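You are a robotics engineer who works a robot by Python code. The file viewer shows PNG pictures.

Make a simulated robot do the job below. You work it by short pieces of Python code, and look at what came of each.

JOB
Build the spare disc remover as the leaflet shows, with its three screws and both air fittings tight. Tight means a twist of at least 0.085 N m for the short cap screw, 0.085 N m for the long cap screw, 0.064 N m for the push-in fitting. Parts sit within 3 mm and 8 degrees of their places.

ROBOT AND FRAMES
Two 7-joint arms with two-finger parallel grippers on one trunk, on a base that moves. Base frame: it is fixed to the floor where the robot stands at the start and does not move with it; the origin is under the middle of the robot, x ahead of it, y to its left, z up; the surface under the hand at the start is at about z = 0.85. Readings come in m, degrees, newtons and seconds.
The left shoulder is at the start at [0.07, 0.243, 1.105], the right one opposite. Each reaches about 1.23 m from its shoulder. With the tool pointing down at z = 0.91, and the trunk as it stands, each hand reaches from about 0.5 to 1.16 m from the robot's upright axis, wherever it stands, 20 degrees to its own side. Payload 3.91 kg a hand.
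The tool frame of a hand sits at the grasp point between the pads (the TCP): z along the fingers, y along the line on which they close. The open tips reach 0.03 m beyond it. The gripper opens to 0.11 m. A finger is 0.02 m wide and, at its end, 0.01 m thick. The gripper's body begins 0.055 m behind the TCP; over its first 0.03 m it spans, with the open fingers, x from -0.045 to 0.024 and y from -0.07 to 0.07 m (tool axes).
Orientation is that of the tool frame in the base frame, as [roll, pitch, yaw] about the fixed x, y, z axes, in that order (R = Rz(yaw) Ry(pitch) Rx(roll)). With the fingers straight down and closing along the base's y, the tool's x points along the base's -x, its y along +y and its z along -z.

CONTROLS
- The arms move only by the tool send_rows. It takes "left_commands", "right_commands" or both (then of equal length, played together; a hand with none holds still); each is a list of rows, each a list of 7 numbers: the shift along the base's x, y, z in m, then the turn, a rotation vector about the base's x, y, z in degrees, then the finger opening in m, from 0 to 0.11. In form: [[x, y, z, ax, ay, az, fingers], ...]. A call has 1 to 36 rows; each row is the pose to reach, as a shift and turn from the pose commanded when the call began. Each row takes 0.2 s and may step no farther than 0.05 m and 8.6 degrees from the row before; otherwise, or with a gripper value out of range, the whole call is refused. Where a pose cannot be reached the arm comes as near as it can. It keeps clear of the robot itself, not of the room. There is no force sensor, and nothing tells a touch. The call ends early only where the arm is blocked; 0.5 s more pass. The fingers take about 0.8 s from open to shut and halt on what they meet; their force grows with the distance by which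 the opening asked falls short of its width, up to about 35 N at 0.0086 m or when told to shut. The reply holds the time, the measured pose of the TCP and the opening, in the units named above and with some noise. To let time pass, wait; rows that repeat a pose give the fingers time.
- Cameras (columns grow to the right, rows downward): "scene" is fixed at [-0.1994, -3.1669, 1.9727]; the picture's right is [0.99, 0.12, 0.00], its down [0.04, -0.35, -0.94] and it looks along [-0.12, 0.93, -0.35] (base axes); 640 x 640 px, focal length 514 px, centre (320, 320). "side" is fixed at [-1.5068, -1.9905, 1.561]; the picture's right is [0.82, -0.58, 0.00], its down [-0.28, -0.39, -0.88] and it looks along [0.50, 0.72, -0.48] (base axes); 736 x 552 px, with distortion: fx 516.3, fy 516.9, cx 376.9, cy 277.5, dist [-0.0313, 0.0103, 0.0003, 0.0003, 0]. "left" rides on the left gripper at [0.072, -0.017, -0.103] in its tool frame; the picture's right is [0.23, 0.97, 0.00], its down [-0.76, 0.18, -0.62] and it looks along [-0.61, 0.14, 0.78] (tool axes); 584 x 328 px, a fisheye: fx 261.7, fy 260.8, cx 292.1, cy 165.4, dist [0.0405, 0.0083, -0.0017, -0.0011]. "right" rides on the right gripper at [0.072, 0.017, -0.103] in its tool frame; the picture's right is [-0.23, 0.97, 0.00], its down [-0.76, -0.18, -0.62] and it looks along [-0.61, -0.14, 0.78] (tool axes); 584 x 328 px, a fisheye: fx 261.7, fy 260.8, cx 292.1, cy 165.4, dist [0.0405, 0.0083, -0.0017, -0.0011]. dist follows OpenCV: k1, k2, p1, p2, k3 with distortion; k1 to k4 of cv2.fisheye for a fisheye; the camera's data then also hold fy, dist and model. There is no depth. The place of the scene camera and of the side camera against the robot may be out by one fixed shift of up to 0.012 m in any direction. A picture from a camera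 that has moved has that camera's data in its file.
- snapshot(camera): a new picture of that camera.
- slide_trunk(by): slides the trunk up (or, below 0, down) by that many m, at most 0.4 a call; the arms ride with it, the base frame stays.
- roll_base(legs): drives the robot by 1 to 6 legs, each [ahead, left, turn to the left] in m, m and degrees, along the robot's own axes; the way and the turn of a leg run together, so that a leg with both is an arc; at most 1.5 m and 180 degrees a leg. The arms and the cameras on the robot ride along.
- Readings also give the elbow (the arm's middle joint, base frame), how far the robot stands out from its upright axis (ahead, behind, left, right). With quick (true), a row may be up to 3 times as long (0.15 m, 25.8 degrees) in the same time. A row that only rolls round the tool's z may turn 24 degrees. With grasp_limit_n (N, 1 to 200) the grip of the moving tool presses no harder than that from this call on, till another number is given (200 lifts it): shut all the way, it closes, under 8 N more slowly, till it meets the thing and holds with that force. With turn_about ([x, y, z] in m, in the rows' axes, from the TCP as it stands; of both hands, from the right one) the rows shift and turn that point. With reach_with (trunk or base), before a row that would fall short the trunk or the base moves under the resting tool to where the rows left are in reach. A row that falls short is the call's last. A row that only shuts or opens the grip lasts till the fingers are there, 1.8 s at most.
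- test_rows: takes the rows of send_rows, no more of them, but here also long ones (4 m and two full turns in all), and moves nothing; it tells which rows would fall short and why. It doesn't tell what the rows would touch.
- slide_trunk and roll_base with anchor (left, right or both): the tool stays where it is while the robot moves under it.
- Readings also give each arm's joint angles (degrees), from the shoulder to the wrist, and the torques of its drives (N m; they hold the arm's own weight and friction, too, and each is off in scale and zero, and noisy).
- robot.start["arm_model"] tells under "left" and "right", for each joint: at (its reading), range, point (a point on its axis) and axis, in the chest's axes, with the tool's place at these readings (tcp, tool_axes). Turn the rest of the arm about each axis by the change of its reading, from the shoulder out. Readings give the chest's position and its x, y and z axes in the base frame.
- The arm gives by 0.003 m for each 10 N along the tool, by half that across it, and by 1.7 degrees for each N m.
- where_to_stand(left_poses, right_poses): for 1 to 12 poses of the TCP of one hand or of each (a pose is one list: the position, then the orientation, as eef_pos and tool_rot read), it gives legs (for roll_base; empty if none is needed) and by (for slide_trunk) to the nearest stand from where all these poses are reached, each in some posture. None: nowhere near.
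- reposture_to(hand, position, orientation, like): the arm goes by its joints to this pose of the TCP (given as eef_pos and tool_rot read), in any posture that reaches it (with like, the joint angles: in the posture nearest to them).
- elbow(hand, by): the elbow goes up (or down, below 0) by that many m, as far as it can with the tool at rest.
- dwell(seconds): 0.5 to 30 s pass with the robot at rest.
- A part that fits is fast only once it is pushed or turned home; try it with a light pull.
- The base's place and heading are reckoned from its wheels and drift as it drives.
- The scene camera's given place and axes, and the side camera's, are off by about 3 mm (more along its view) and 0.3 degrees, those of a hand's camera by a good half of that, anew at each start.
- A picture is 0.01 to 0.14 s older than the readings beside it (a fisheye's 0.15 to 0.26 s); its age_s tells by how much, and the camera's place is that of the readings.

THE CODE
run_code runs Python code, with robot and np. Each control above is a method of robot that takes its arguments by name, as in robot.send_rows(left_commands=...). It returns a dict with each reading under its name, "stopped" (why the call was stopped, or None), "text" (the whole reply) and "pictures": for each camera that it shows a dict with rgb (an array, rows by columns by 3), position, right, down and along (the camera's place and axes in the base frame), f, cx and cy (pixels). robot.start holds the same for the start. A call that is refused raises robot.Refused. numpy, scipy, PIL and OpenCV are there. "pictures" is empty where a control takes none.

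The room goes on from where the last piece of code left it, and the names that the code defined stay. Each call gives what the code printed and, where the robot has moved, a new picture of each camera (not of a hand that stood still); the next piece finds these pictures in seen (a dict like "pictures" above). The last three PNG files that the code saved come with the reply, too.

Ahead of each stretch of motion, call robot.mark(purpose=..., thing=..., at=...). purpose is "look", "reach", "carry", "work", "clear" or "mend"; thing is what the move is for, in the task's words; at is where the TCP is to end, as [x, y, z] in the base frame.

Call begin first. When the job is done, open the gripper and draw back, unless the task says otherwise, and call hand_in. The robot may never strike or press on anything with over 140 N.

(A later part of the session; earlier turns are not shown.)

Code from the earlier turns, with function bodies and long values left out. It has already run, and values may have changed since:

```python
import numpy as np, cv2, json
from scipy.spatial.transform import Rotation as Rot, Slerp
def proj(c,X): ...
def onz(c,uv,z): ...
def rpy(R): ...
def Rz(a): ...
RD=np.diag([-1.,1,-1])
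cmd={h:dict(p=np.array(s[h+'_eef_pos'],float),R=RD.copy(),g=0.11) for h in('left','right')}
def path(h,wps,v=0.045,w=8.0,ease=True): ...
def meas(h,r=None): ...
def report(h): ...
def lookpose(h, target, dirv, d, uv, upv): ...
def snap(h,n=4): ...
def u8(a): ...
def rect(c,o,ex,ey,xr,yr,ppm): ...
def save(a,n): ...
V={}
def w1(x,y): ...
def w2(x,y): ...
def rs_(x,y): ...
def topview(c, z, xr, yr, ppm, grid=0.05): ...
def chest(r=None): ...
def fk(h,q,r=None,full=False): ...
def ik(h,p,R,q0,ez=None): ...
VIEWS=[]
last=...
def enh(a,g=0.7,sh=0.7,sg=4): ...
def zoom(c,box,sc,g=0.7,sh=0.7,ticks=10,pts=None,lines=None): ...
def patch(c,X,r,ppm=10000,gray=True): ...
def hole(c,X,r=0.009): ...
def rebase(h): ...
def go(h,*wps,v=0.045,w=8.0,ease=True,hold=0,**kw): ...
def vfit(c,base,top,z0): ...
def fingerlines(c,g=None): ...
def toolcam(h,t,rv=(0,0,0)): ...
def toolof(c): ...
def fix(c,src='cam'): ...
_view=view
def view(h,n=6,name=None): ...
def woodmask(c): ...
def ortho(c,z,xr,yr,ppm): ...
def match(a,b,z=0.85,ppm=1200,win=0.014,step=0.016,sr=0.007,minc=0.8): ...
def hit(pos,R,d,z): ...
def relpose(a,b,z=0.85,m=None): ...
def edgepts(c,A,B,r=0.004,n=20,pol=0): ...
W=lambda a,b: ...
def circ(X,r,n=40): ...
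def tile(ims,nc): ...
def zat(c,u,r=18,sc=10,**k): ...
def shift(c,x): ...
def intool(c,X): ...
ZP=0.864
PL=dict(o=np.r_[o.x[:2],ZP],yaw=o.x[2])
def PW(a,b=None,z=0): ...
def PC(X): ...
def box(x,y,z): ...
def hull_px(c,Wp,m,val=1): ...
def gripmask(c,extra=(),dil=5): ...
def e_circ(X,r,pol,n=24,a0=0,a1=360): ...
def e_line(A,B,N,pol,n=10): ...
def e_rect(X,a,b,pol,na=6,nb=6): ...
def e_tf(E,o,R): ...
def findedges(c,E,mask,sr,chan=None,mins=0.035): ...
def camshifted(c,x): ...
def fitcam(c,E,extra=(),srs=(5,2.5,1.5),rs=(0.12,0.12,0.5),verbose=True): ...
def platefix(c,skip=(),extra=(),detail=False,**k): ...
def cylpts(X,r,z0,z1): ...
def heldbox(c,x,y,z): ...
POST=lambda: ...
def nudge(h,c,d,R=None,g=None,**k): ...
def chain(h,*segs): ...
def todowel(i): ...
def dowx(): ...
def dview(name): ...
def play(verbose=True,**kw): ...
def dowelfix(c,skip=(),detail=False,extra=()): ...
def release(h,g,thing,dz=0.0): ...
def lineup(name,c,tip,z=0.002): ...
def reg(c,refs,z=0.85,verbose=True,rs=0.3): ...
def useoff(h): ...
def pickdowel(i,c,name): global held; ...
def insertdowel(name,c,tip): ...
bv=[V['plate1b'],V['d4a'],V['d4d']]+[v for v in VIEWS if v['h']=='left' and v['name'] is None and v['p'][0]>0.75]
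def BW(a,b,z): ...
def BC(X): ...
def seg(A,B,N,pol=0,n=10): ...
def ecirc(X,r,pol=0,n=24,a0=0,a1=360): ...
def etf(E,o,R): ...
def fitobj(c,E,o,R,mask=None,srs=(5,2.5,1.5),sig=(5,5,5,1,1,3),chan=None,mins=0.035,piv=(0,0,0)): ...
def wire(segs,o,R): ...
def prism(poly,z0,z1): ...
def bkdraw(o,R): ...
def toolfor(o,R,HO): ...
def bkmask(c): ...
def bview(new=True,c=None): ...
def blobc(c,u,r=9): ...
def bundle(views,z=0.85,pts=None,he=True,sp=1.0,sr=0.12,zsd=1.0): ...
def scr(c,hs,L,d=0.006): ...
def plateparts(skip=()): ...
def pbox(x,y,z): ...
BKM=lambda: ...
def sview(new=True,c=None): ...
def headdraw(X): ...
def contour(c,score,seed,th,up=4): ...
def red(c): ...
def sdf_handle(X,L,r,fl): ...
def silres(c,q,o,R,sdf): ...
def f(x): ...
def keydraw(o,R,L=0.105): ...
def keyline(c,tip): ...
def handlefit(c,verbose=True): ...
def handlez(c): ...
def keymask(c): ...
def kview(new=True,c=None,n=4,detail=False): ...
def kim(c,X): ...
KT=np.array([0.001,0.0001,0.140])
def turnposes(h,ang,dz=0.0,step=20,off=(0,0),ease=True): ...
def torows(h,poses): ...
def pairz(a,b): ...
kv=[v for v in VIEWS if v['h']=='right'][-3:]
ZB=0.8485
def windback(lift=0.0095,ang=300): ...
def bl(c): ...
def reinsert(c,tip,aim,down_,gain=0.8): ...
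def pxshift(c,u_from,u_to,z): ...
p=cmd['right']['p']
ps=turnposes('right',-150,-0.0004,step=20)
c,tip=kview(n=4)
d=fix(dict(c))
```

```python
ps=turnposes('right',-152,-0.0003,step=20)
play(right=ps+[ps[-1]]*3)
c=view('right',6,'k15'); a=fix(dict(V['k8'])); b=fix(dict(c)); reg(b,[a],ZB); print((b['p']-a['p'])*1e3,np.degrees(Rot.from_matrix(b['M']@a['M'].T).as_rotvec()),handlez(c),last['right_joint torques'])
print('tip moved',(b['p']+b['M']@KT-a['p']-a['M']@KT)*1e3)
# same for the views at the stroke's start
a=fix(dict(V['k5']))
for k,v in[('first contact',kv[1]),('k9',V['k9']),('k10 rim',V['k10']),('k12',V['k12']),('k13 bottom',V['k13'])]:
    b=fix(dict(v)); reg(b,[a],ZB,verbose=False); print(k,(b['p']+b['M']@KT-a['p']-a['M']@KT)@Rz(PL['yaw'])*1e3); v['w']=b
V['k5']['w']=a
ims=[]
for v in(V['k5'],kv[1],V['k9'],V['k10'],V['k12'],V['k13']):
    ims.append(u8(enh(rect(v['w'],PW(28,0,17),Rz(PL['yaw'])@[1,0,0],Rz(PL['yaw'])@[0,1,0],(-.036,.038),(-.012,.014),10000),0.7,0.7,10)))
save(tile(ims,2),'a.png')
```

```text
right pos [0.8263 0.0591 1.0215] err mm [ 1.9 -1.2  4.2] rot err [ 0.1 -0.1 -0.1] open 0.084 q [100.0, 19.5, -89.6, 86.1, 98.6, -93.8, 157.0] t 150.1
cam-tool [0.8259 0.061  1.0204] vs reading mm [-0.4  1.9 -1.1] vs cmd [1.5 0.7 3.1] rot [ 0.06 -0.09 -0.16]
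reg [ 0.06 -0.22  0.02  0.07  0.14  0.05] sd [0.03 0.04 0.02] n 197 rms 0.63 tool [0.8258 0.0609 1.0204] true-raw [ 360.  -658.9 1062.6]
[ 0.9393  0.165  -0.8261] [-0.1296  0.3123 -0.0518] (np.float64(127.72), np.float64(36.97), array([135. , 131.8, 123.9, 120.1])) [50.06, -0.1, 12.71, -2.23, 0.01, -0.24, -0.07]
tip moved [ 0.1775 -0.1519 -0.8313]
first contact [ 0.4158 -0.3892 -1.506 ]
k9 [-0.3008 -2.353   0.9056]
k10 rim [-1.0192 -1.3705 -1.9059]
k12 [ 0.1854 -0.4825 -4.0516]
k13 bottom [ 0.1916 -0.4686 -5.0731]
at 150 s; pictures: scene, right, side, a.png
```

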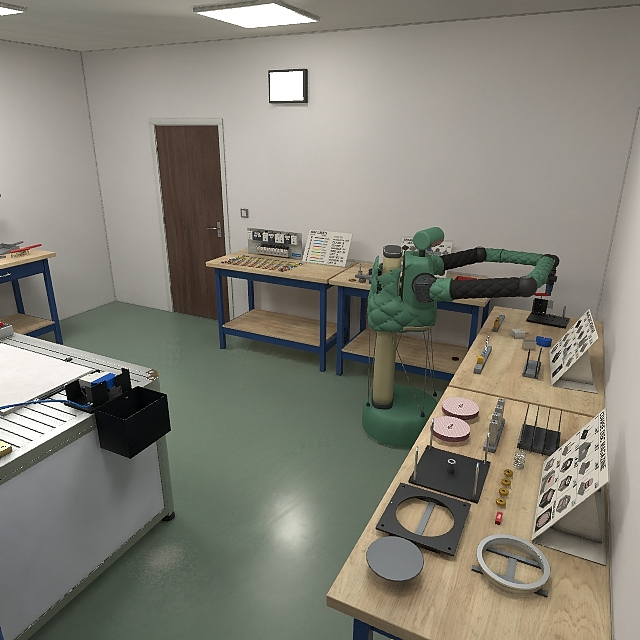

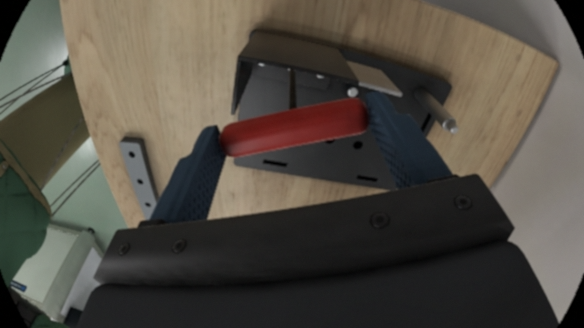

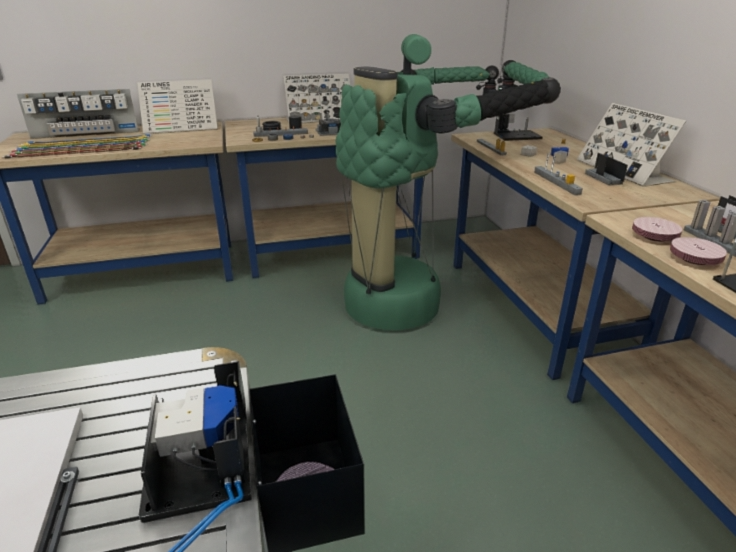

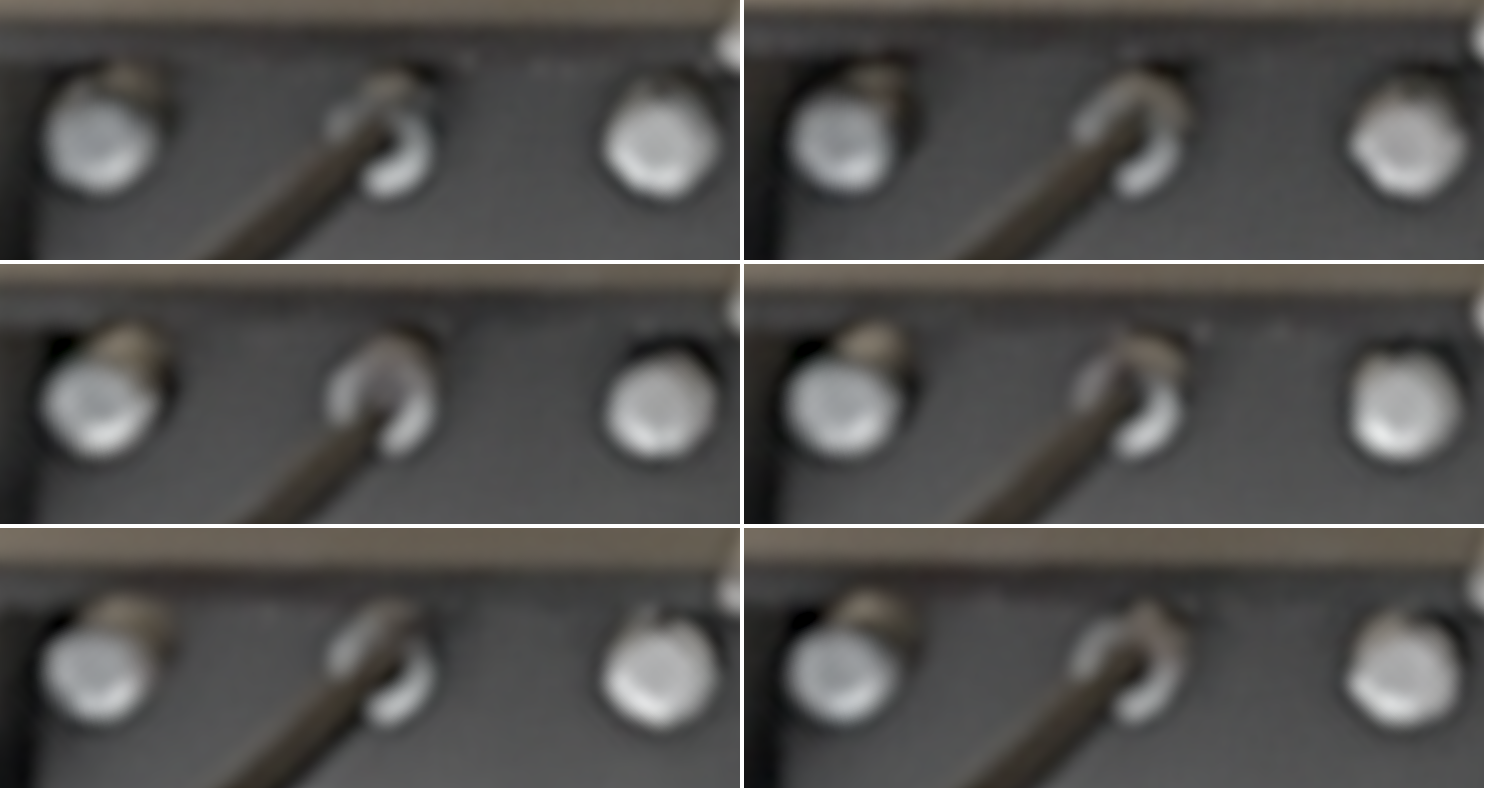

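```python
ims=[]
for i in(1,2,3,6,7,10):
    v=bv[i]; G=np.asarray(v['rgb'],np.float32).mean(2)
    zs=np.arange(-6,16,0.1); ys=np.linspace(-12,12,25)
    W=np.array([[BW(67.7,y,z) for y in ys] for z in zs]); uv=proj(v,W.reshape(-1,3)).reshape(len(zs),len(ys),2).astype(np.float32)
    pr=cv2.remap(G,uv[...,0],uv[...,1],cv2.INTER_CUBIC); m=pr.mean(1); g=np.gradient(m)
    k0=g.argmin(); k1=k0+15+g[k0+15:].argmax(); print(i,round(zs[k0],1),round(zs[k1],1),round(zs[k1]-zs[k0],1),np.round(m[::12]))
```

```text
1 -0.4 7.0 7.4 [67. 61. 55. 49. 38. 17.  7.  9. 11. 12. 15. 26. 33. 34. 33. 33. 29. 24. 26.]
2 -0.6 7.1 7.7 [71. 65. 58. 51. 41. 17.  7.  9. 11. 13. 16. 26. 34. 34. 34. 32. 27. 24. 24.]
3 -0.5 7.1 7.6 [65. 61. 58. 54. 42. 21.  9.  9. 11. 12. 15. 26. 35. 35. 35. 35. 32. 27. 27.]
6 -0.3 7.3 7.6 [68. 63. 57. 51. 43. 23.  8.  8. 11. 12. 14. 24. 36. 37. 37. 36. 31. 28. 29.]
7 -0.6 6.8 7.4 [64. 61. 58. 53. 39. 18.  8.  9. 11. 12. 17. 30. 37. 38. 38. 37. 33. 31. 34.]
10 -0.2 7.1 7.3 [69. 64. 59. 54. 45. 24.  8.  8. 10. 12. 15. 27. 39. 41. 41. 39. 35. 34. 37.]
at 150 s; pictures: none, as the robot has not moved
```

```python
def tipvs(ref,n=4):
    c=fix(_view('right',n)); reg(c,[ref],ZB,verbose=False)
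    e=(c['p']+c['M']@KT)-(ref['p']+ref['M']@KT); yaw=np.degrees(Rot.from_matrix(c['M']@ref['M'].T).as_rotvec())[2]
    print('  tip vs ref',np.round(e*1e3,2),'yaw',round(yaw,2),'handle',handlez(c)[0],'tq1',last['right_joint torques'][0],'t',last['clock']); return c,e
def engage(ref,adv,depth=0.0032,pre=0.0035,tol=0.00055):
    """ref: view with the key seated; adv: how much lower the screw is since"""
    rim=-adv+depth
    for it in range(4):
        c,e=tipvs(ref); lat=np.hypot(*e[:2]); h=e[2]-rim
        if lat<tol and h<0.0025: break
        if h<-0.0012: break
        d=np.r_[-e[:2]*(0.85 if it==0 else 0.6),0.0011-h]
        go('right',(cmd['right']['p']+d,None,None),v=0.003,ease=False,hold=2,verbose=False)
    p=cmd['right']['p']+np.r_[-e[:2]*0.5,0]
    go('right',(p+[0,0,-h-depth],None,None),v=0.0016,ease=False,hold=0,verbose=False) if False else None
    ps=chain('right',([(p+[0,0,-h-depth],None,None)],dict(v=0.0018,ease=False)),([(p+[0,0,-h-depth-pre],None,None)],dict(v=0.004,ease=False)))
    play(right=ps+[ps[-1]]*2,verbose=False)
    c,e=tipvs(ref); ok=e[2]<-adv+0.0006; print('  seated' if ok else '  NOT seated',round((e[2]+adv)*1e3,2)); return c,ok
KS=fix(dict(V['k13'])); KE=fix(dict(V['k15']))
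windback(0.0088,302)
c,ok=engage(KS,0.00084)
if ok:
    KS2=c
    ps=turnposes('right',-302,-0.0008,step=22); play(right=ps+[ps[-1]]*3)
    c,e=tipvs(KE)
```

```text
tip vs ref [ 0.71 -0.49  4.  ] yaw 0.22 handle 127.55 tq1 58.42 t 154.2
  tip vs ref [-0.3   0.34  4.37] yaw 0.06 handle 127.57 tq1 58.1 t 155.1
  tip vs ref [ 0.08  0.12 -0.85] yaw 0.03 handle 127.57 tq1 52.79 t 156.4
  seated -0.01
right pos [0.8249 0.0612 1.0201] err mm [0.9 0.7 4.1] rot err [-0.2 -0.3  0. ] open 0.084 q [99.9, 19.3, -88.9, 86.1, 98.2, -94.7, 157.1] t 160.1
  tip vs ref [-0.26  0.01 -0.87] yaw 0.15 handle 127.74 tq1 48.84 t 160.1
at 160 s; pictures: scene, side
```

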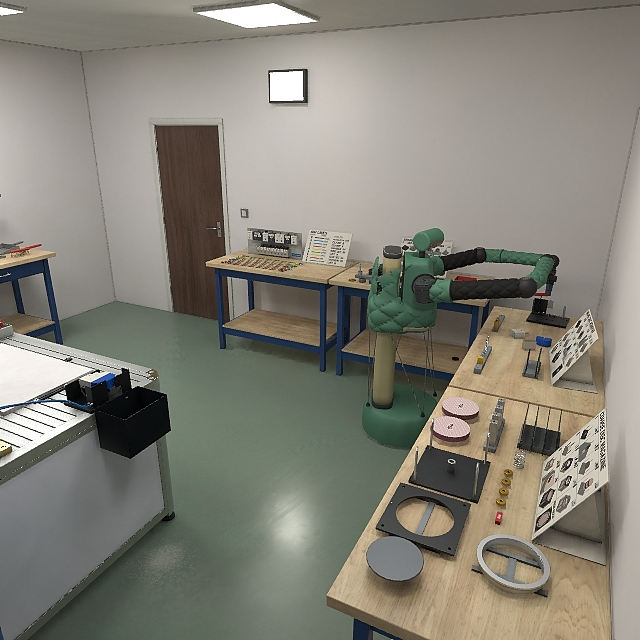

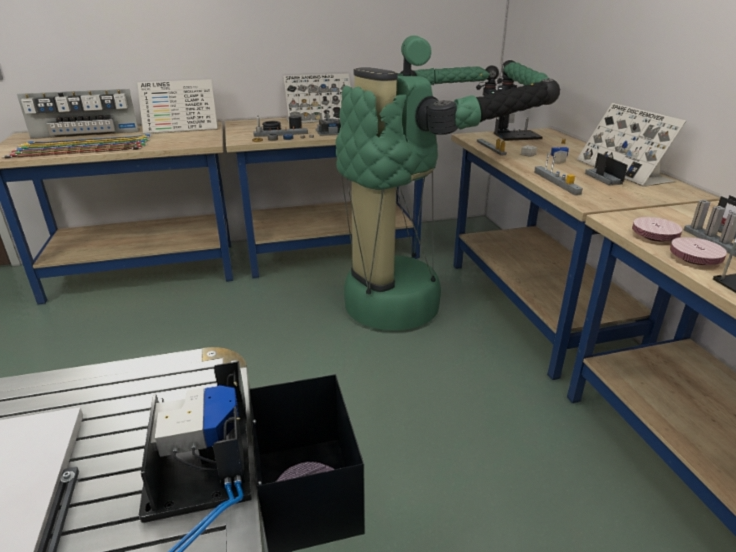

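```python
def lk(a,b,box,sr=6):
    x0,y0,x1,y1=box; A=np.log(np.asarray(a['rgb'],np.float32).mean(2)+8); B=np.log(np.asarray(b['rgb'],np.float32).mean(2)+8)
    A=A-cv2.GaussianBlur(A,(0,0),6); B=B-cv2.GaussianBlur(B,(0,0),6)
    T=A[y0:y1,x0:x1]; Bp=cv2.copyMakeBorder(B,sr,sr,sr,sr,cv2.BORDER_REPLICATE); R=cv2.matchTemplate(Bp[y0:y1+2*sr,x0:x1+2*sr],T,cv2.TM_CCOEFF_NORMED); k=np.unravel_index(R.argmax(),R.shape); d=np.array([k[1]-sr,k[0]-sr],float)
    G=np.stack([np.gradient(A,axis=1)[y0:y1,x0:x1].ravel(),np.gradient(A,axis=0)[y0:y1,x0:x1].ravel()],1)
    for _ in range(5):
        Q=cv2.getRectSubPix(B,(x1-x0,y1-y0),((x0+x1-1)/2+d[0],(y0+y1-1)/2+d[1])); d+=np.clip(np.linalg.lstsq(G,((T-T.mean())-(Q-Q.mean())).ravel(),rcond=None)[0],-1,1)
    return d,R.max()
def twist(c):
    z=handlez(c)[2]; return round(float((z[0]+z[1]-z[2]-z[3])/2),2)
def watch(ref):
    cl=snap('left',3); d,q=lk(ref,cl,(62,165,104,193),12); d2,q2=lk(ref,cl,(100,40,165,160))
    cr=snap('right',2); p,R=meas('right'); lag=np.degrees(Rot.from_matrix(R@cmd['right']['R'].T).as_rotvec())[2]
    mv=np.linalg.norm(d-d2); print('  yaw',round(rpy(cmd['right']['R'])[2]-180,0),'plate px',np.round(d,2),'bench',np.round(d2,2),'twist',twist(cr),'hz',handlez(cr)[0],'lag',round(lag,2),'tq7',last['right_joint torques'][6],'open',last['right_opening'],'z',p[2]); return mv,twist(cr),lag
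windback(0.0088,302)
c,ok=engage(KS,0.0017)
LREF=snap('left',6); print(lk(V['Lpark1'],LREF,(62,165,104,193),12),lk(V['Lpark1'],LREF,(100,40,165,160)))
tot=0
if ok:
    watch(LREF)
    for ang in[130]+[20]*8:
        ps=turnposes('right',-ang,-ang/360e3,step=20); play(right=ps+[ps[-1]]*(2 if ang>30 else 1),verbose=False); tot+=ang
        mv,tw_,lag=watch(LREF)
        if mv>0.8 or abs(tw_-11.2)>1.2 or abs(lag)>1.2: break
print(tot)
```

```text
tip vs ref [-1.57  1.71  2.71] yaw 0.22 handle 127.58 tq1 57.8 t 164.3
  tip vs ref [ 0.77 -0.67  2.68] yaw 0.11 handle 127.56 tq1 59.23 t 165.0
  tip vs ref [ 0.7  -0.56  2.68] yaw 0.1 handle 127.59 tq1 57.88 t 165.7
  tip vs ref [-0.99  0.12  3.03] yaw 0.08 handle 127.61 tq1 57.27 t 166.4
  tip vs ref [ 0.28 -0.09 -1.28] yaw 0.01 handle 127.56 tq1 53.74 t 168.5
  seated 0.42
(array([-0.6586,  0.0796]), np.float32(0.9801786)) (array([-0.8655,  0.4273]), np.float32(0.9657088))
  yaw -148.0 plate px [-0.   -0.01] bench [0.01 0.  ] twist 11.1 hz 127.56 lag -0.2 tq7 0.01 open 0.084 z 1.019
  yaw -278.0 plate px [-0.45  0.29] bench [-0.32  0.26] twist 11.3 hz 127.37 lag -0.1 tq7 0.03 open 0.084 z 1.0186
  yaw -298.0 plate px [-0.17 -0.01] bench [-0.16  0.06] twist 11.35 hz 127.26 lag -0.0 tq7 -0.17 open 0.084 z 1.0186
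  yaw -318.0 plate px [-0.25  0.11] bench [-0.24  0.17] twist 11.3 hz 127.21 lag -0.2 tq7 -0.05 open 0.084 z 1.0185
  yaw -338.0 plate px [-0.36  0.3 ] bench [-0.33  0.31] twist 11.6 hz 127.05 lag -0.0 tq7 -0.15 open 0.084 z 1.0191
  yaw -358.0 plate px [-0.34  0.03] bench [-0.31  0.12] twist 11.6 hz 127.22 lag -0.0 tq7 -0.18 open 0.084 z 1.0194
  yaw -18.0 plate px [-0.16  0.07] bench [-0.09  0.06] twist 11.55 hz 127.43 lag -0.1 tq7 -0.11 open 0.084 z 1.0194
  yaw -38.0 plate px [-0.29 -0.05] bench [-0.2  0. ] twist 11.35 hz 127.61 lag -0.2 tq7 -0.12 open 0.084 z 1.0193
  yaw -58.0 plate px [-0. -0.] bench [ 0.05 -0.02] twist 11.45 hz 127.57 lag 0.1 tq7 -0.09 open 0.084 z 1.0192
  yaw -78.0 plate px [-0.32  0.02] bench [-0.27  0.12] twist 11.3 hz 127.64 lag -0.1 tq7 0.02 open 0.084 z 1.0192
290
at 176 s; pictures: scene, right, side
```

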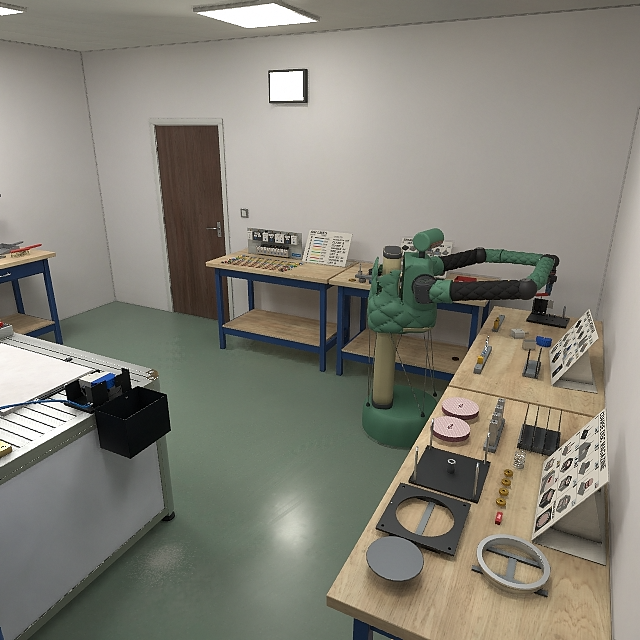

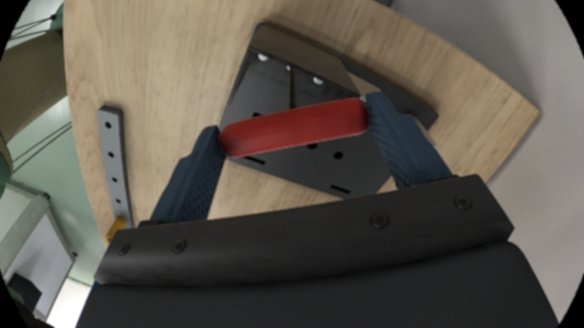

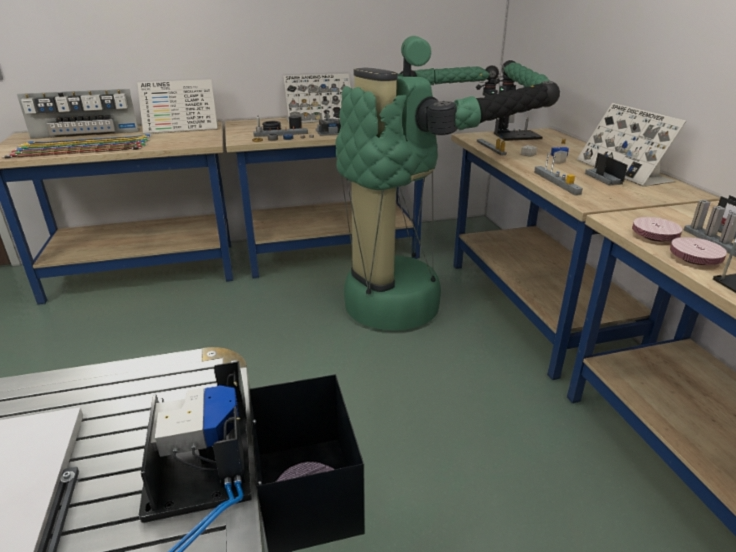

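```python
ps=turnposes('right',-12,0,step=20); play(right=ps+[ps[-1]]*2,verbose=False)
watch(LREF); c,e=tipvs(KE,6)
```

```text
yaw -90.0 plate px [-0.17 -0.  ] bench [-0.08  0.03] twist 11.4 hz 127.72 lag -0.3 tq7 -0.08 open 0.084 z 1.0191
  tip vs ref [-0.08 -0.04 -1.69] yaw 0.9 handle 127.74 tq1 50.32 t 176.6
at 177 s; pictures: scene, right, side
```

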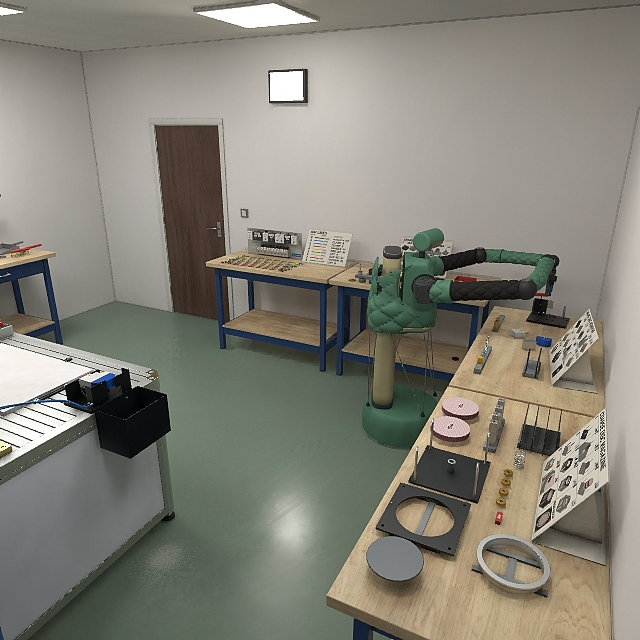

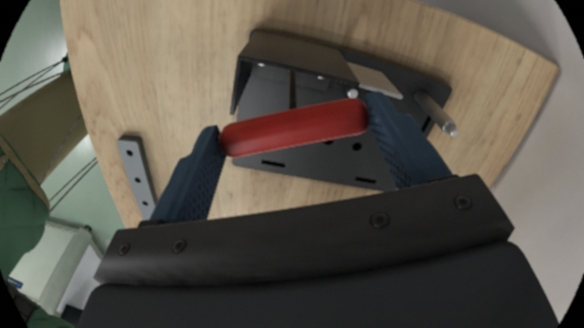

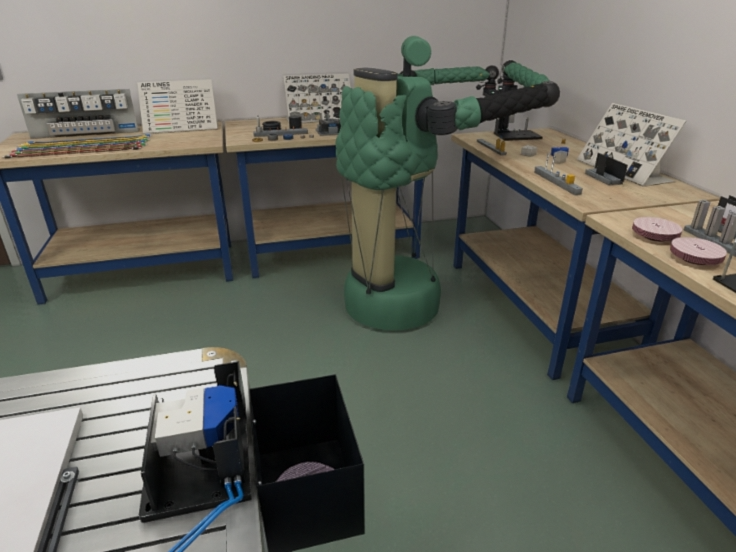

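```python
def creep(steps,mvmax=0.8,tw0=11.3):
    tot=0
    for ang in steps:
        ps=turnposes('right',-ang,-ang/360e3,step=23); play(right=ps+[ps[-1]]*(2 if ang>30 else 1),verbose=False); tot+=ang
        mv,tw_,lag=watch(LREF)
        if mv>mvmax or abs(tw_-tw0)>1.2 or abs(lag)>1.0: print('STOP SIGN after',tot); return tot,True
    return tot,False
windback(0.0088,302)
c,ok=engage(KS,0.00252,tol=0.0008)
if ok:
    tot,st=creep([302/13]*13)
    if not st: c,e=tipvs(KE,6)
```

```text
tip vs ref [ 1.33 -0.85  1.54] yaw 0.29 handle 127.56 tq1 58.03 t 180.7
  tip vs ref [ 0.26 -0.36  1.78] yaw 0.11 handle 127.58 tq1 58.55 t 181.4
  tip vs ref [ 0.14 -0.22 -2.11] yaw 0.03 handle 127.6 tq1 53.67 t 182.7
  seated 0.41
  yaw -171.0 plate px [-0.04 -0.11] bench [ 0.04 -0.11] twist 11.4 hz 127.64 lag 0.23 tq7 -0.01 open 0.084 z 1.0193
  yaw -194.0 plate px [-0.4  -0.41] bench [-0.33 -0.16] twist 11.35 hz 127.76 lag 0.16 tq7 -0.14 open 0.084 z 1.0192
  yaw -217.0 plate px [-0.37  0.02] bench [-0.32  0.09] twist 11.25 hz 127.78 lag -0.11 tq7 -0.18 open 0.084 z 1.0191
  yaw -241.0 plate px [-0.54  0.33] bench [-0.42  0.3 ] twist 11.5 hz 127.57 lag -0.28 tq7 -0.06 open 0.084 z 1.0191
  yaw -264.0 plate px [-0.1  -0.28] bench [-0.07 -0.17] twist 11.35 hz 127.42 lag -0.05 tq7 -0.05 open 0.084 z 1.019
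  yaw -287.0 plate px [-0.31 -0.02] bench [-0.2   0.03] twist 11.5 hz 127.36 lag 0.18 tq7 -0.16 open 0.084 z 1.019
  yaw -310.0 plate px [-0.37  0.34] bench [-0.33  0.37] twist 11.4 hz 127.26 lag 0.12 tq7 0.0 open 0.084 z 1.0187
  yaw -334.0 plate px [-0.49  0.26] bench [-0.41  0.27] twist 11.5 hz 127.07 lag 0.05 tq7 -0.24 open 0.084 z 1.0186
  yaw -357.0 plate px [-0.3   0.01] bench [-0.26  0.1 ] twist 11.75 hz 127.26 lag 0.08 tq7 -0.2 open 0.084 z 1.0183
  yaw -20.0 plate px [-0.39 -0.1 ] bench [-0.36 -0.  ] twist 11.5 hz 127.53 lag -0.19 tq7 0.07 open 0.084 z 1.0196
  yaw -43.0 plate px [-0.52  0.28] bench [-0.45  0.29] twist 11.4 hz 127.61 lag 0.04 tq7 0.0 open 0.084 z 1.0196
  yaw -67.0 plate px [-0.26 -0.08] bench [-0.2  -0.02] twist 11.5 hz 127.62 lag 0.17 tq7 -0.24 open 0.084 z 1.0177
  yaw -90.0 plate px [-0.02 -0.36] bench [-0.02 -0.19] twist 11.45 hz 127.73 lag 0.5 tq7 -0.12 open 0.084 z 1.0177
  tip vs ref [-4.58 -4.69 -5.75] yaw 2.06 handle 127.74 tq1 51.92 t 194.2
at 194 s; pictures: scene, side
```

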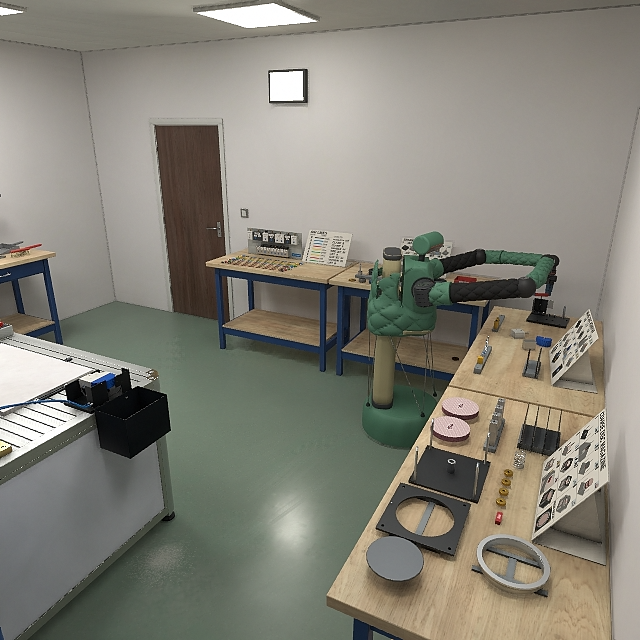

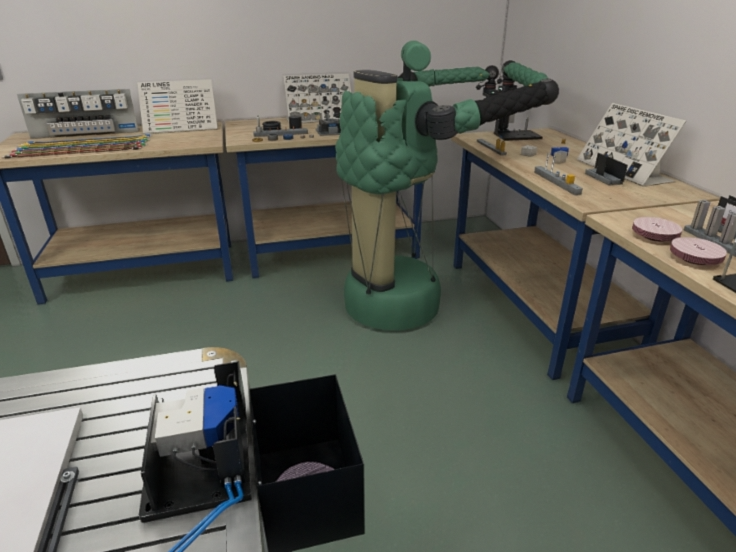

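```python
last=robot.dwell(seconds=0.5); c,e=tipvs(KE,6); report('right'); print(last['chest position'])
save(np.hstack([zoom(KE,(230,20,360,110),6,g=0.6),zoom(c,(230,20,360,110),6,g=0.6)]),'a.png')
```

```text
tip vs ref [-0.05  0.09 -2.39] yaw 0.49 handle 127.78 tq1 51.81 t 194.7
right pos [0.8268 0.0598 1.0177] err mm [ 2.6 -0.8  2.2] rot err [-0.   0.4  0.3] open 0.084 q [102.3, 18.9, -90.3, 84.8, 101.1, -94.5, 155.8] t 194.7
[0.0116, 0.0014, 1.0577]
at 195 s; pictures: scene, side, a.png
```

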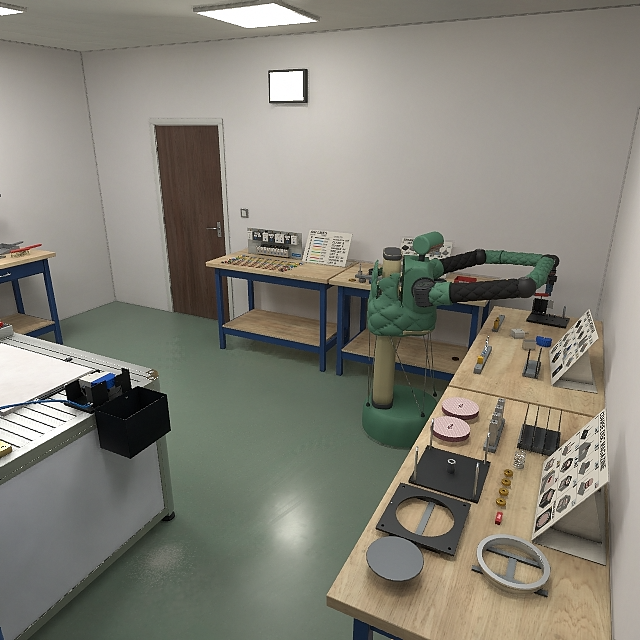

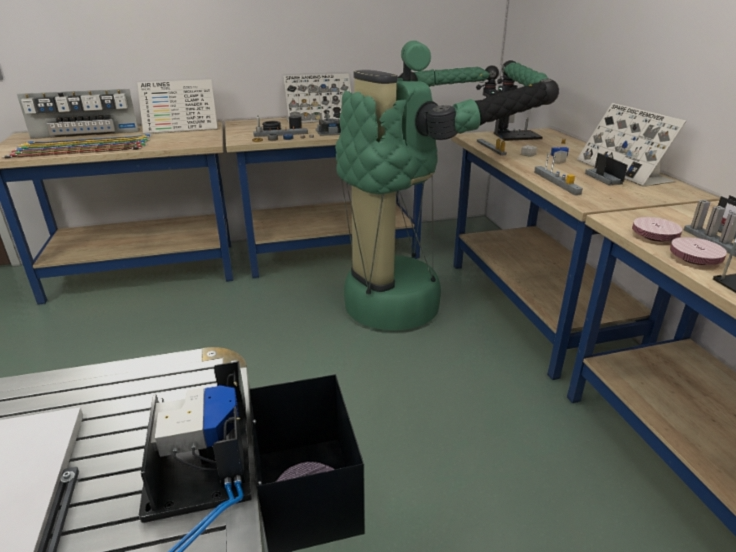

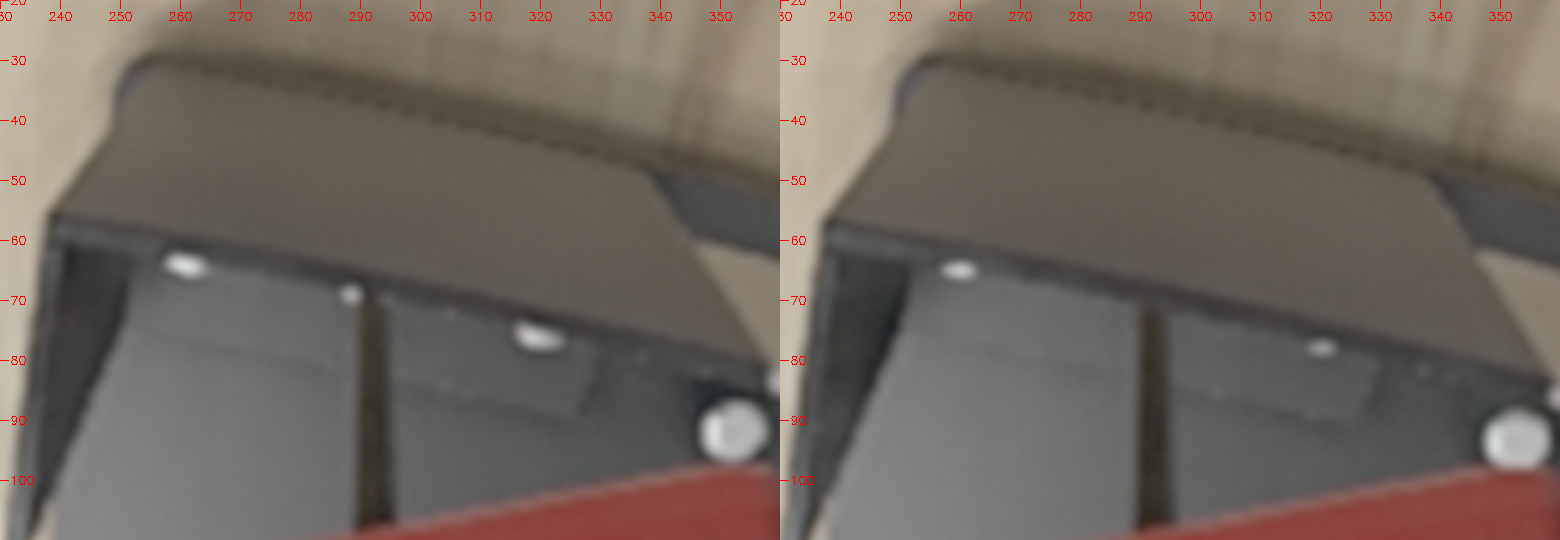

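```python
KE2=c
ps=turnposes('right',-12,-0.001,step=6); play(right=ps+[ps[-1]]*3)
watch(LREF); c,e=tipvs(KE2,6)
```

```text
right pos [0.8267 0.0599 1.0177] err mm [ 2.5 -0.7  3.2] rot err [-0.   0.3  0.4] open 0.084 q [102.5, 19.0, -91.0, 84.9, 101.2, -93.9, 167.7] t 195.7
  yaw -102.0 plate px [-0.49  0.21] bench [-0.43  0.24] twist 11.65 hz 127.83 lag 0.4 tq7 0.1 open 0.084 z 1.0177
  tip vs ref [ 0.18 -0.01  0.  ] yaw -11.89 handle 127.78 tq1 49.19 t 195.7
at 196 s; pictures: scene, right, side
```

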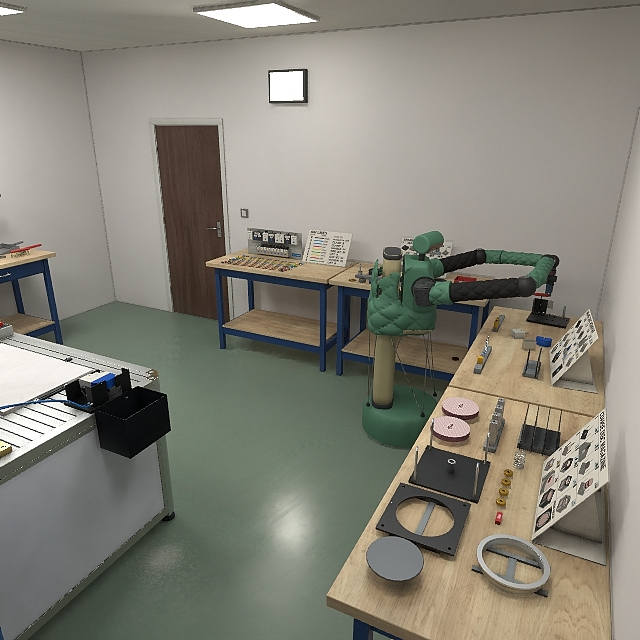

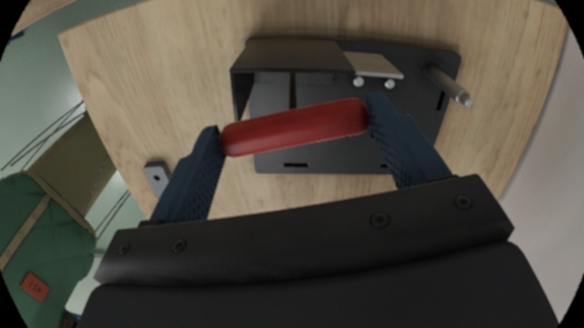

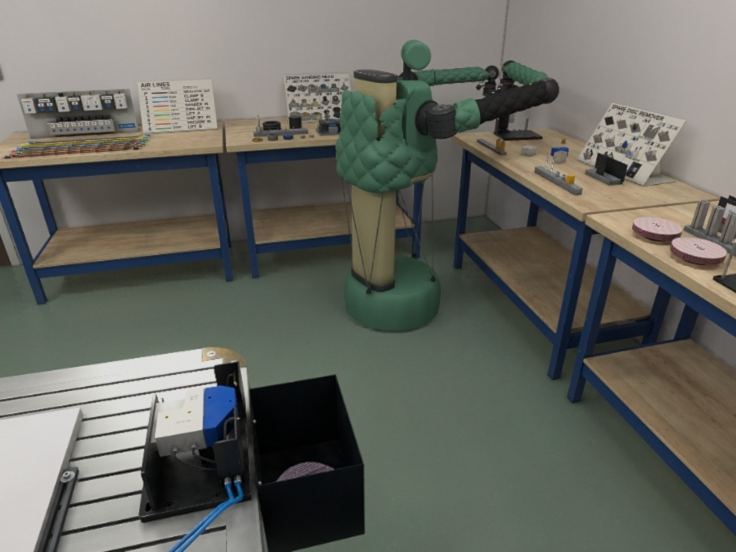

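```python
def tq(h,n=6):
    global last
    T=[];Lg=[]
    for i in range(n):
        last=robot.dwell(seconds=0.5); T.append(last[h+'_joint torques']); Lg.append(np.degrees(Rot.from_matrix(meas(h)[1]@cmd[h]['R'].T).as_rotvec())[2])
    T=np.array(T); print('tq7',T[:,6],'mean',T[:,6].mean().round(3),'lag',np.round(Lg,2)); return T
T=tq('right',6)
r=robot.test_rows(right_commands=[[0,0,0,0,0,0,0.06]]); print(r.keys())
print([(v['name'],np.round(np.degrees(Rot.from_matrix(toolof(v)[1]@v['cR'].T).as_rotvec())[2],2)) for v in VIEWS[-24:] if v['h']=='right'])
```

```text
tq7 [ 0.08 -0.01 -0.21  0.01  0.07  0.04] mean -0.003 lag [0.3 0.3 0.3 0.3 0.3 0.3]
dict_keys(['stopped', 'text', 'every row is in reach', 'pictures'])
[(None, np.float64(-0.06)), (None, np.float64(-0.12)), (None, np.float64(-0.18)), (None, np.float64(-0.21)), (None, np.float64(-0.22)), (None, np.float64(-0.24)), (None, np.float64(-0.03)), ('k15', np.float64(-0.16)), (None, np.float64(-0.03)), (None, np.float64(-0.2)), (None, np.float64(-0.22)), (None, np.float64(-0.02)), (None, np.float64(-0.14)), (None, np.float64(-0.15)), (None, np.float64(-0.15)), (None, np.float64(-0.1)), (None, np.float64(-0.15)), (None, np.float64(-0.2)), (None, np.float64(-0.07)), (None, np.float64(-0.18)), (None, np.float64(-0.14)), (None, np.float64(0.41)), (None, np.float64(0.3)), (None, np.float64(0.37))]
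at 199 s; pictures: scene, side
```

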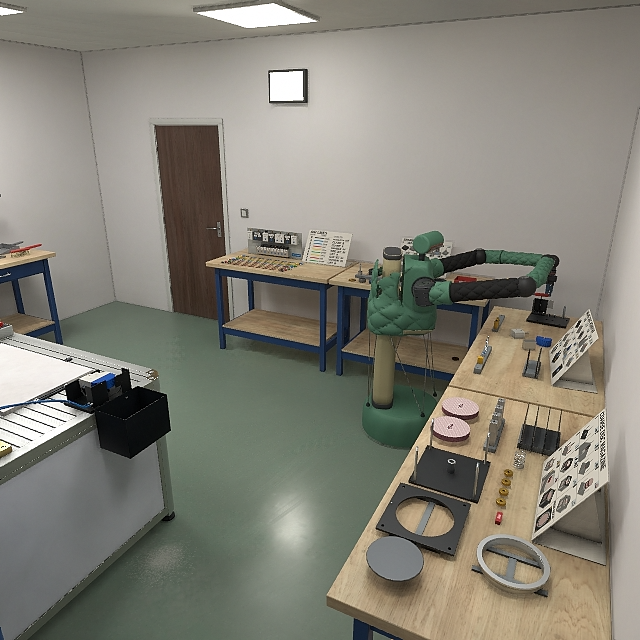

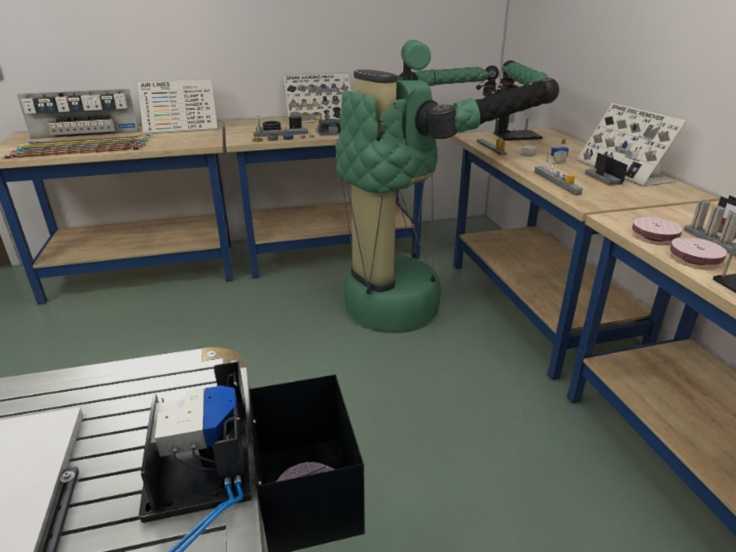

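```python
def yawlag(h='right'):
    c=robot.snapshot(camera=h)['pictures'][h]; c['h']=h
    a=np.degrees(Rot.from_matrix(toolof(c)[1]@cmd[h]['R'].T).as_rotvec())[2]; b=np.degrees(Rot.from_matrix(meas(h)[1]@cmd[h]['R'].T).as_rotvec())[2]
    return round(a,2),round(b,2)
def windback(lift=0.0088,ang=302,unload=0):
    ps=[]; sv=dict(cmd['right'])
    def add(q):
        ps.extend(q); cmd['right']=dict(p=ps[-1][0],R=ps[-1][1],g=ps[-1][2])
    if unload: add(turnposes('right',unload,0.001,step=23)); lift-=0.001
    add(path('right',[(cmd['right']['p']+[0,0,lift],None,None)],v=0.005,ease=False))
    if ang-unload: add(turnposes('right',ang-unload,0,step=23))
    cmd['right']=sv; play(right=ps+[ps[-1]]*3,verbose=False)
def watch(ref):
    cl=snap('left',3); d,q=lk(ref,cl,(62,165,104,193),12); d2,q2=lk(ref,cl,(100,40,165,160))
    cr=snap('right',2); lag=yawlag(); mv=np.linalg.norm(d-d2)
    print('  yaw',round((rpy(cmd['right']['R'])[2]+180+110)%360-110),'plate px',np.round(d-d2,2),'twist',twist(cr),'hz',handlez(cr)[0],'lag',lag,'tq7',last['right_joint torques'][6],'z',meas('right')[0][2]); return mv,twist(cr),np.mean(lag)
windback(0.008,303,unload=3)
c,ok=engage(KS,0.00324,tol=0.0008)
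if ok:
    watch(LREF)
    for i in range(4):
        ps=turnposes('right',-10,0,step=10); play(right=ps+[ps[-1]]*3,verbose=False)
        mv,tw_,lag=watch(LREF)
        if mv>0.6 or lag>0.8: break
```

```text
tip vs ref [-0.29  0.03  0.94] yaw -10.77 handle 127.54 tq1 58.01 t 203.0
  tip vs ref [ 0.02 -0.08 -0.77] yaw -10.92 handle 127.52 tq1 46.74 t 204.3
  NOT seated 2.47
at 204 s; pictures: scene, right, side
```

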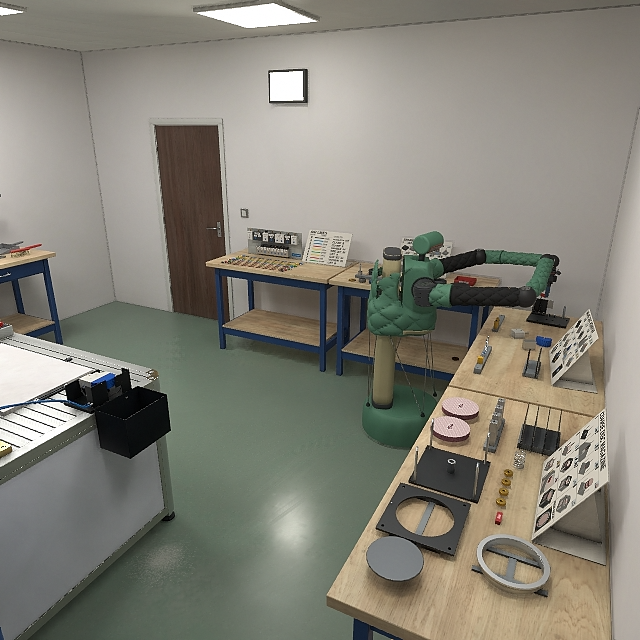

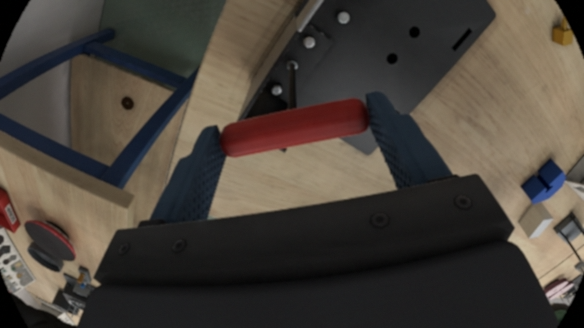

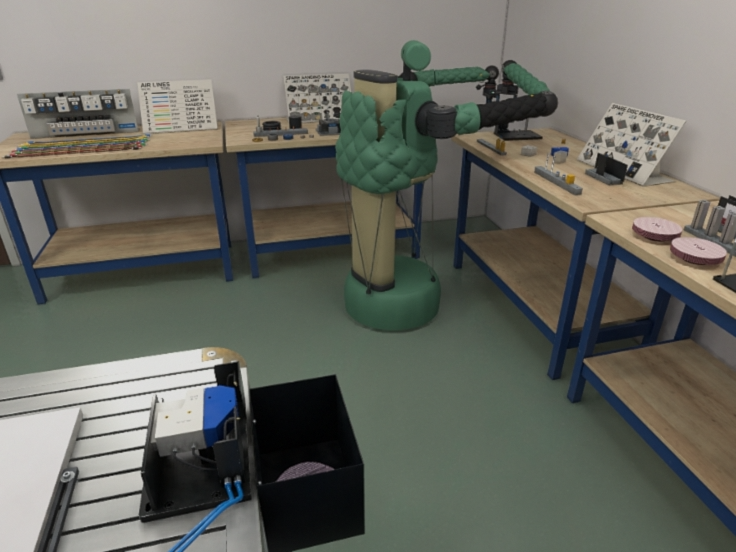

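```python
watch(LREF); prev=c; zc=0
for i in range(7):
    ps=turnposes('right',-10,0,step=10); play(right=ps+[ps[-1]]*3,verbose=False)
    mv,tw_,lag=watch(LREF); c,e=tipvs(prev); prev=c; zc+=e[2]; print('   dz',round(zc*1e3,2))
    if mv>0.6 or lag>0.75: break
```

```text
yaw 201 plate px [ 0.01 -0.02] twist 11.2 hz 127.55 lag (np.float64(-0.21), np.float64(-0.2)) tq7 0.1 z 1.0198
  yaw 191 plate px [-0.08 -0.03] twist 11.25 hz 127.98 lag (np.float64(0.04), np.float64(0.1)) tq7 0.01 z 1.0178
  tip vs ref [ 0.09  0.02 -2.81] yaw -9.75 handle 128.0 tq1 50.13 t 205.2
   dz -2.81
  yaw 181 plate px [-0.1  -0.06] twist 11.3 hz 127.98 lag (np.float64(0.1), np.float64(-0.0)) tq7 -0.04 z 1.0178
  tip vs ref [ 0.09 -0.16  0.11] yaw -10.1 handle 127.97 tq1 51.16 t 206.1
   dz -2.7
  yaw 171 plate px [-0.09 -0.05] twist 11.3 hz 128.02 lag (np.float64(0.01), np.float64(-0.1)) tq7 -0.02 z 1.0177
  tip vs ref [-0.02 -0.19 -0.06] yaw -9.96 handle 128.06 tq1 49.69 t 207.0
   dz -2.76
  yaw 161 plate px [-0.06  0.02] twist 11.3 hz 128.07 lag (np.float64(-0.01), np.float64(-0.0)) tq7 -0.08 z 1.0177
  tip vs ref [-0.2   0.01  0.13] yaw -9.9 handle 128.06 tq1 51.04 t 208.0
   dz -2.64
  yaw 151 plate px [-0.07 -0.05] twist 11.1 hz 128.18 lag (np.float64(0.06), np.float64(0.1)) tq7 0.08 z 1.0177
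  tip vs ref [ 0.04 -0.35  0.21] yaw -9.94 handle 128.16 tq1 49.97 t 208.9
   dz -2.42
  yaw 141 plate px [-0.06 -0.07] twist 11.45 hz 128.19 lag (np.float64(0.16), np.float64(0.1)) tq7 -0.01 z 1.0177
  tip vs ref [-0.14  0.19  0.08] yaw -9.97 handle 128.21 tq1 50.05 t 209.8
   dz -2.34
  yaw 131 plate px [-0.07 -0.1 ] twist 11.45 hz 128.08 lag (np.float64(0.01), np.float64(-0.1)) tq7 -0.09 z 1.0177
  tip vs ref [-0.03 -0.35  0.33] yaw -10.2 handle 128.03 tq1 50.22 t 210.7
   dz -2.01
at 211 s; pictures: scene, right, side
```

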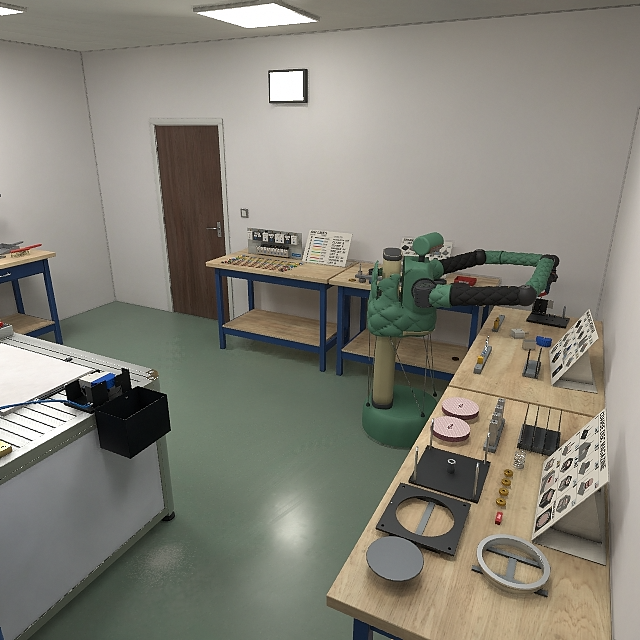

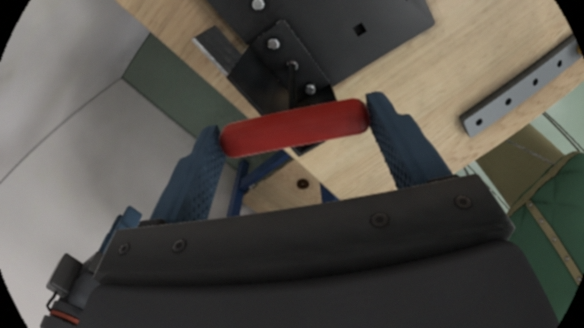

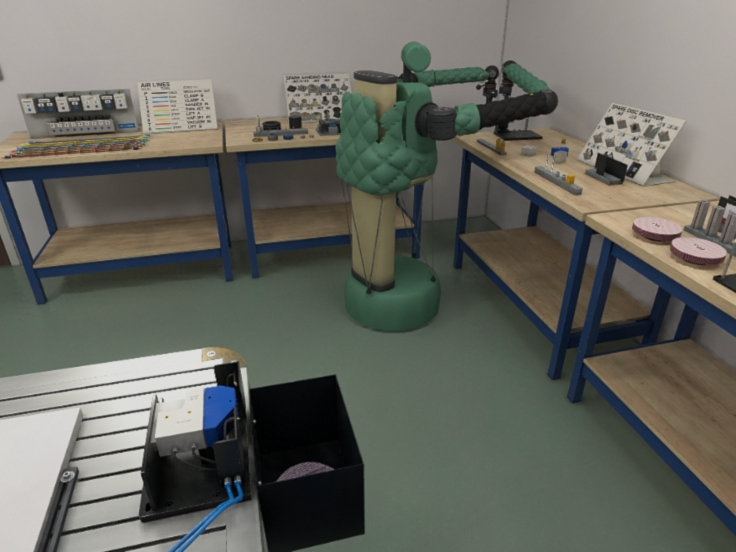

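```python
def tqm(n):
    global last
    T=[];Lg=[]
    for i in range(n):
        last=robot.dwell(seconds=0.5); T.append(last['right_joint torques'][6]); Lg.append(yawlag())
    T=np.array(T);Lg=np.array(Lg); print('tq7 %.3f +- %.3f'%(T.mean(),T.std()/np.sqrt(n)),'lag first',Lg[0],'last',Lg[-1],'mean',Lg.mean(0),'q7',last['right_joint angles'][6])
tqm(14); A=fix(_view('right',8))
ps=turnposes('right',4,0,step=4); play(right=ps+[ps[-1]]*2,verbose=False)
tqm(14); c,e=tipvs(A,8)
```

```text
tq7 -0.065 +- 0.020 lag first [-0.  -0.2] last [-0.  -0.2] mean [-0.0014 -0.2   ] q7 -63.9
tq7 -0.094 +- 0.026 lag first [0.07 0.1 ] last [0.07 0.1 ] mean [0.0721 0.1   ] q7 -68.1
  tip vs ref [ 0.07  0.19 -0.35] yaw 4.17 handle 128.15 tq1 52.23 t 226.1
at 226 s; pictures: scene, right, side
```

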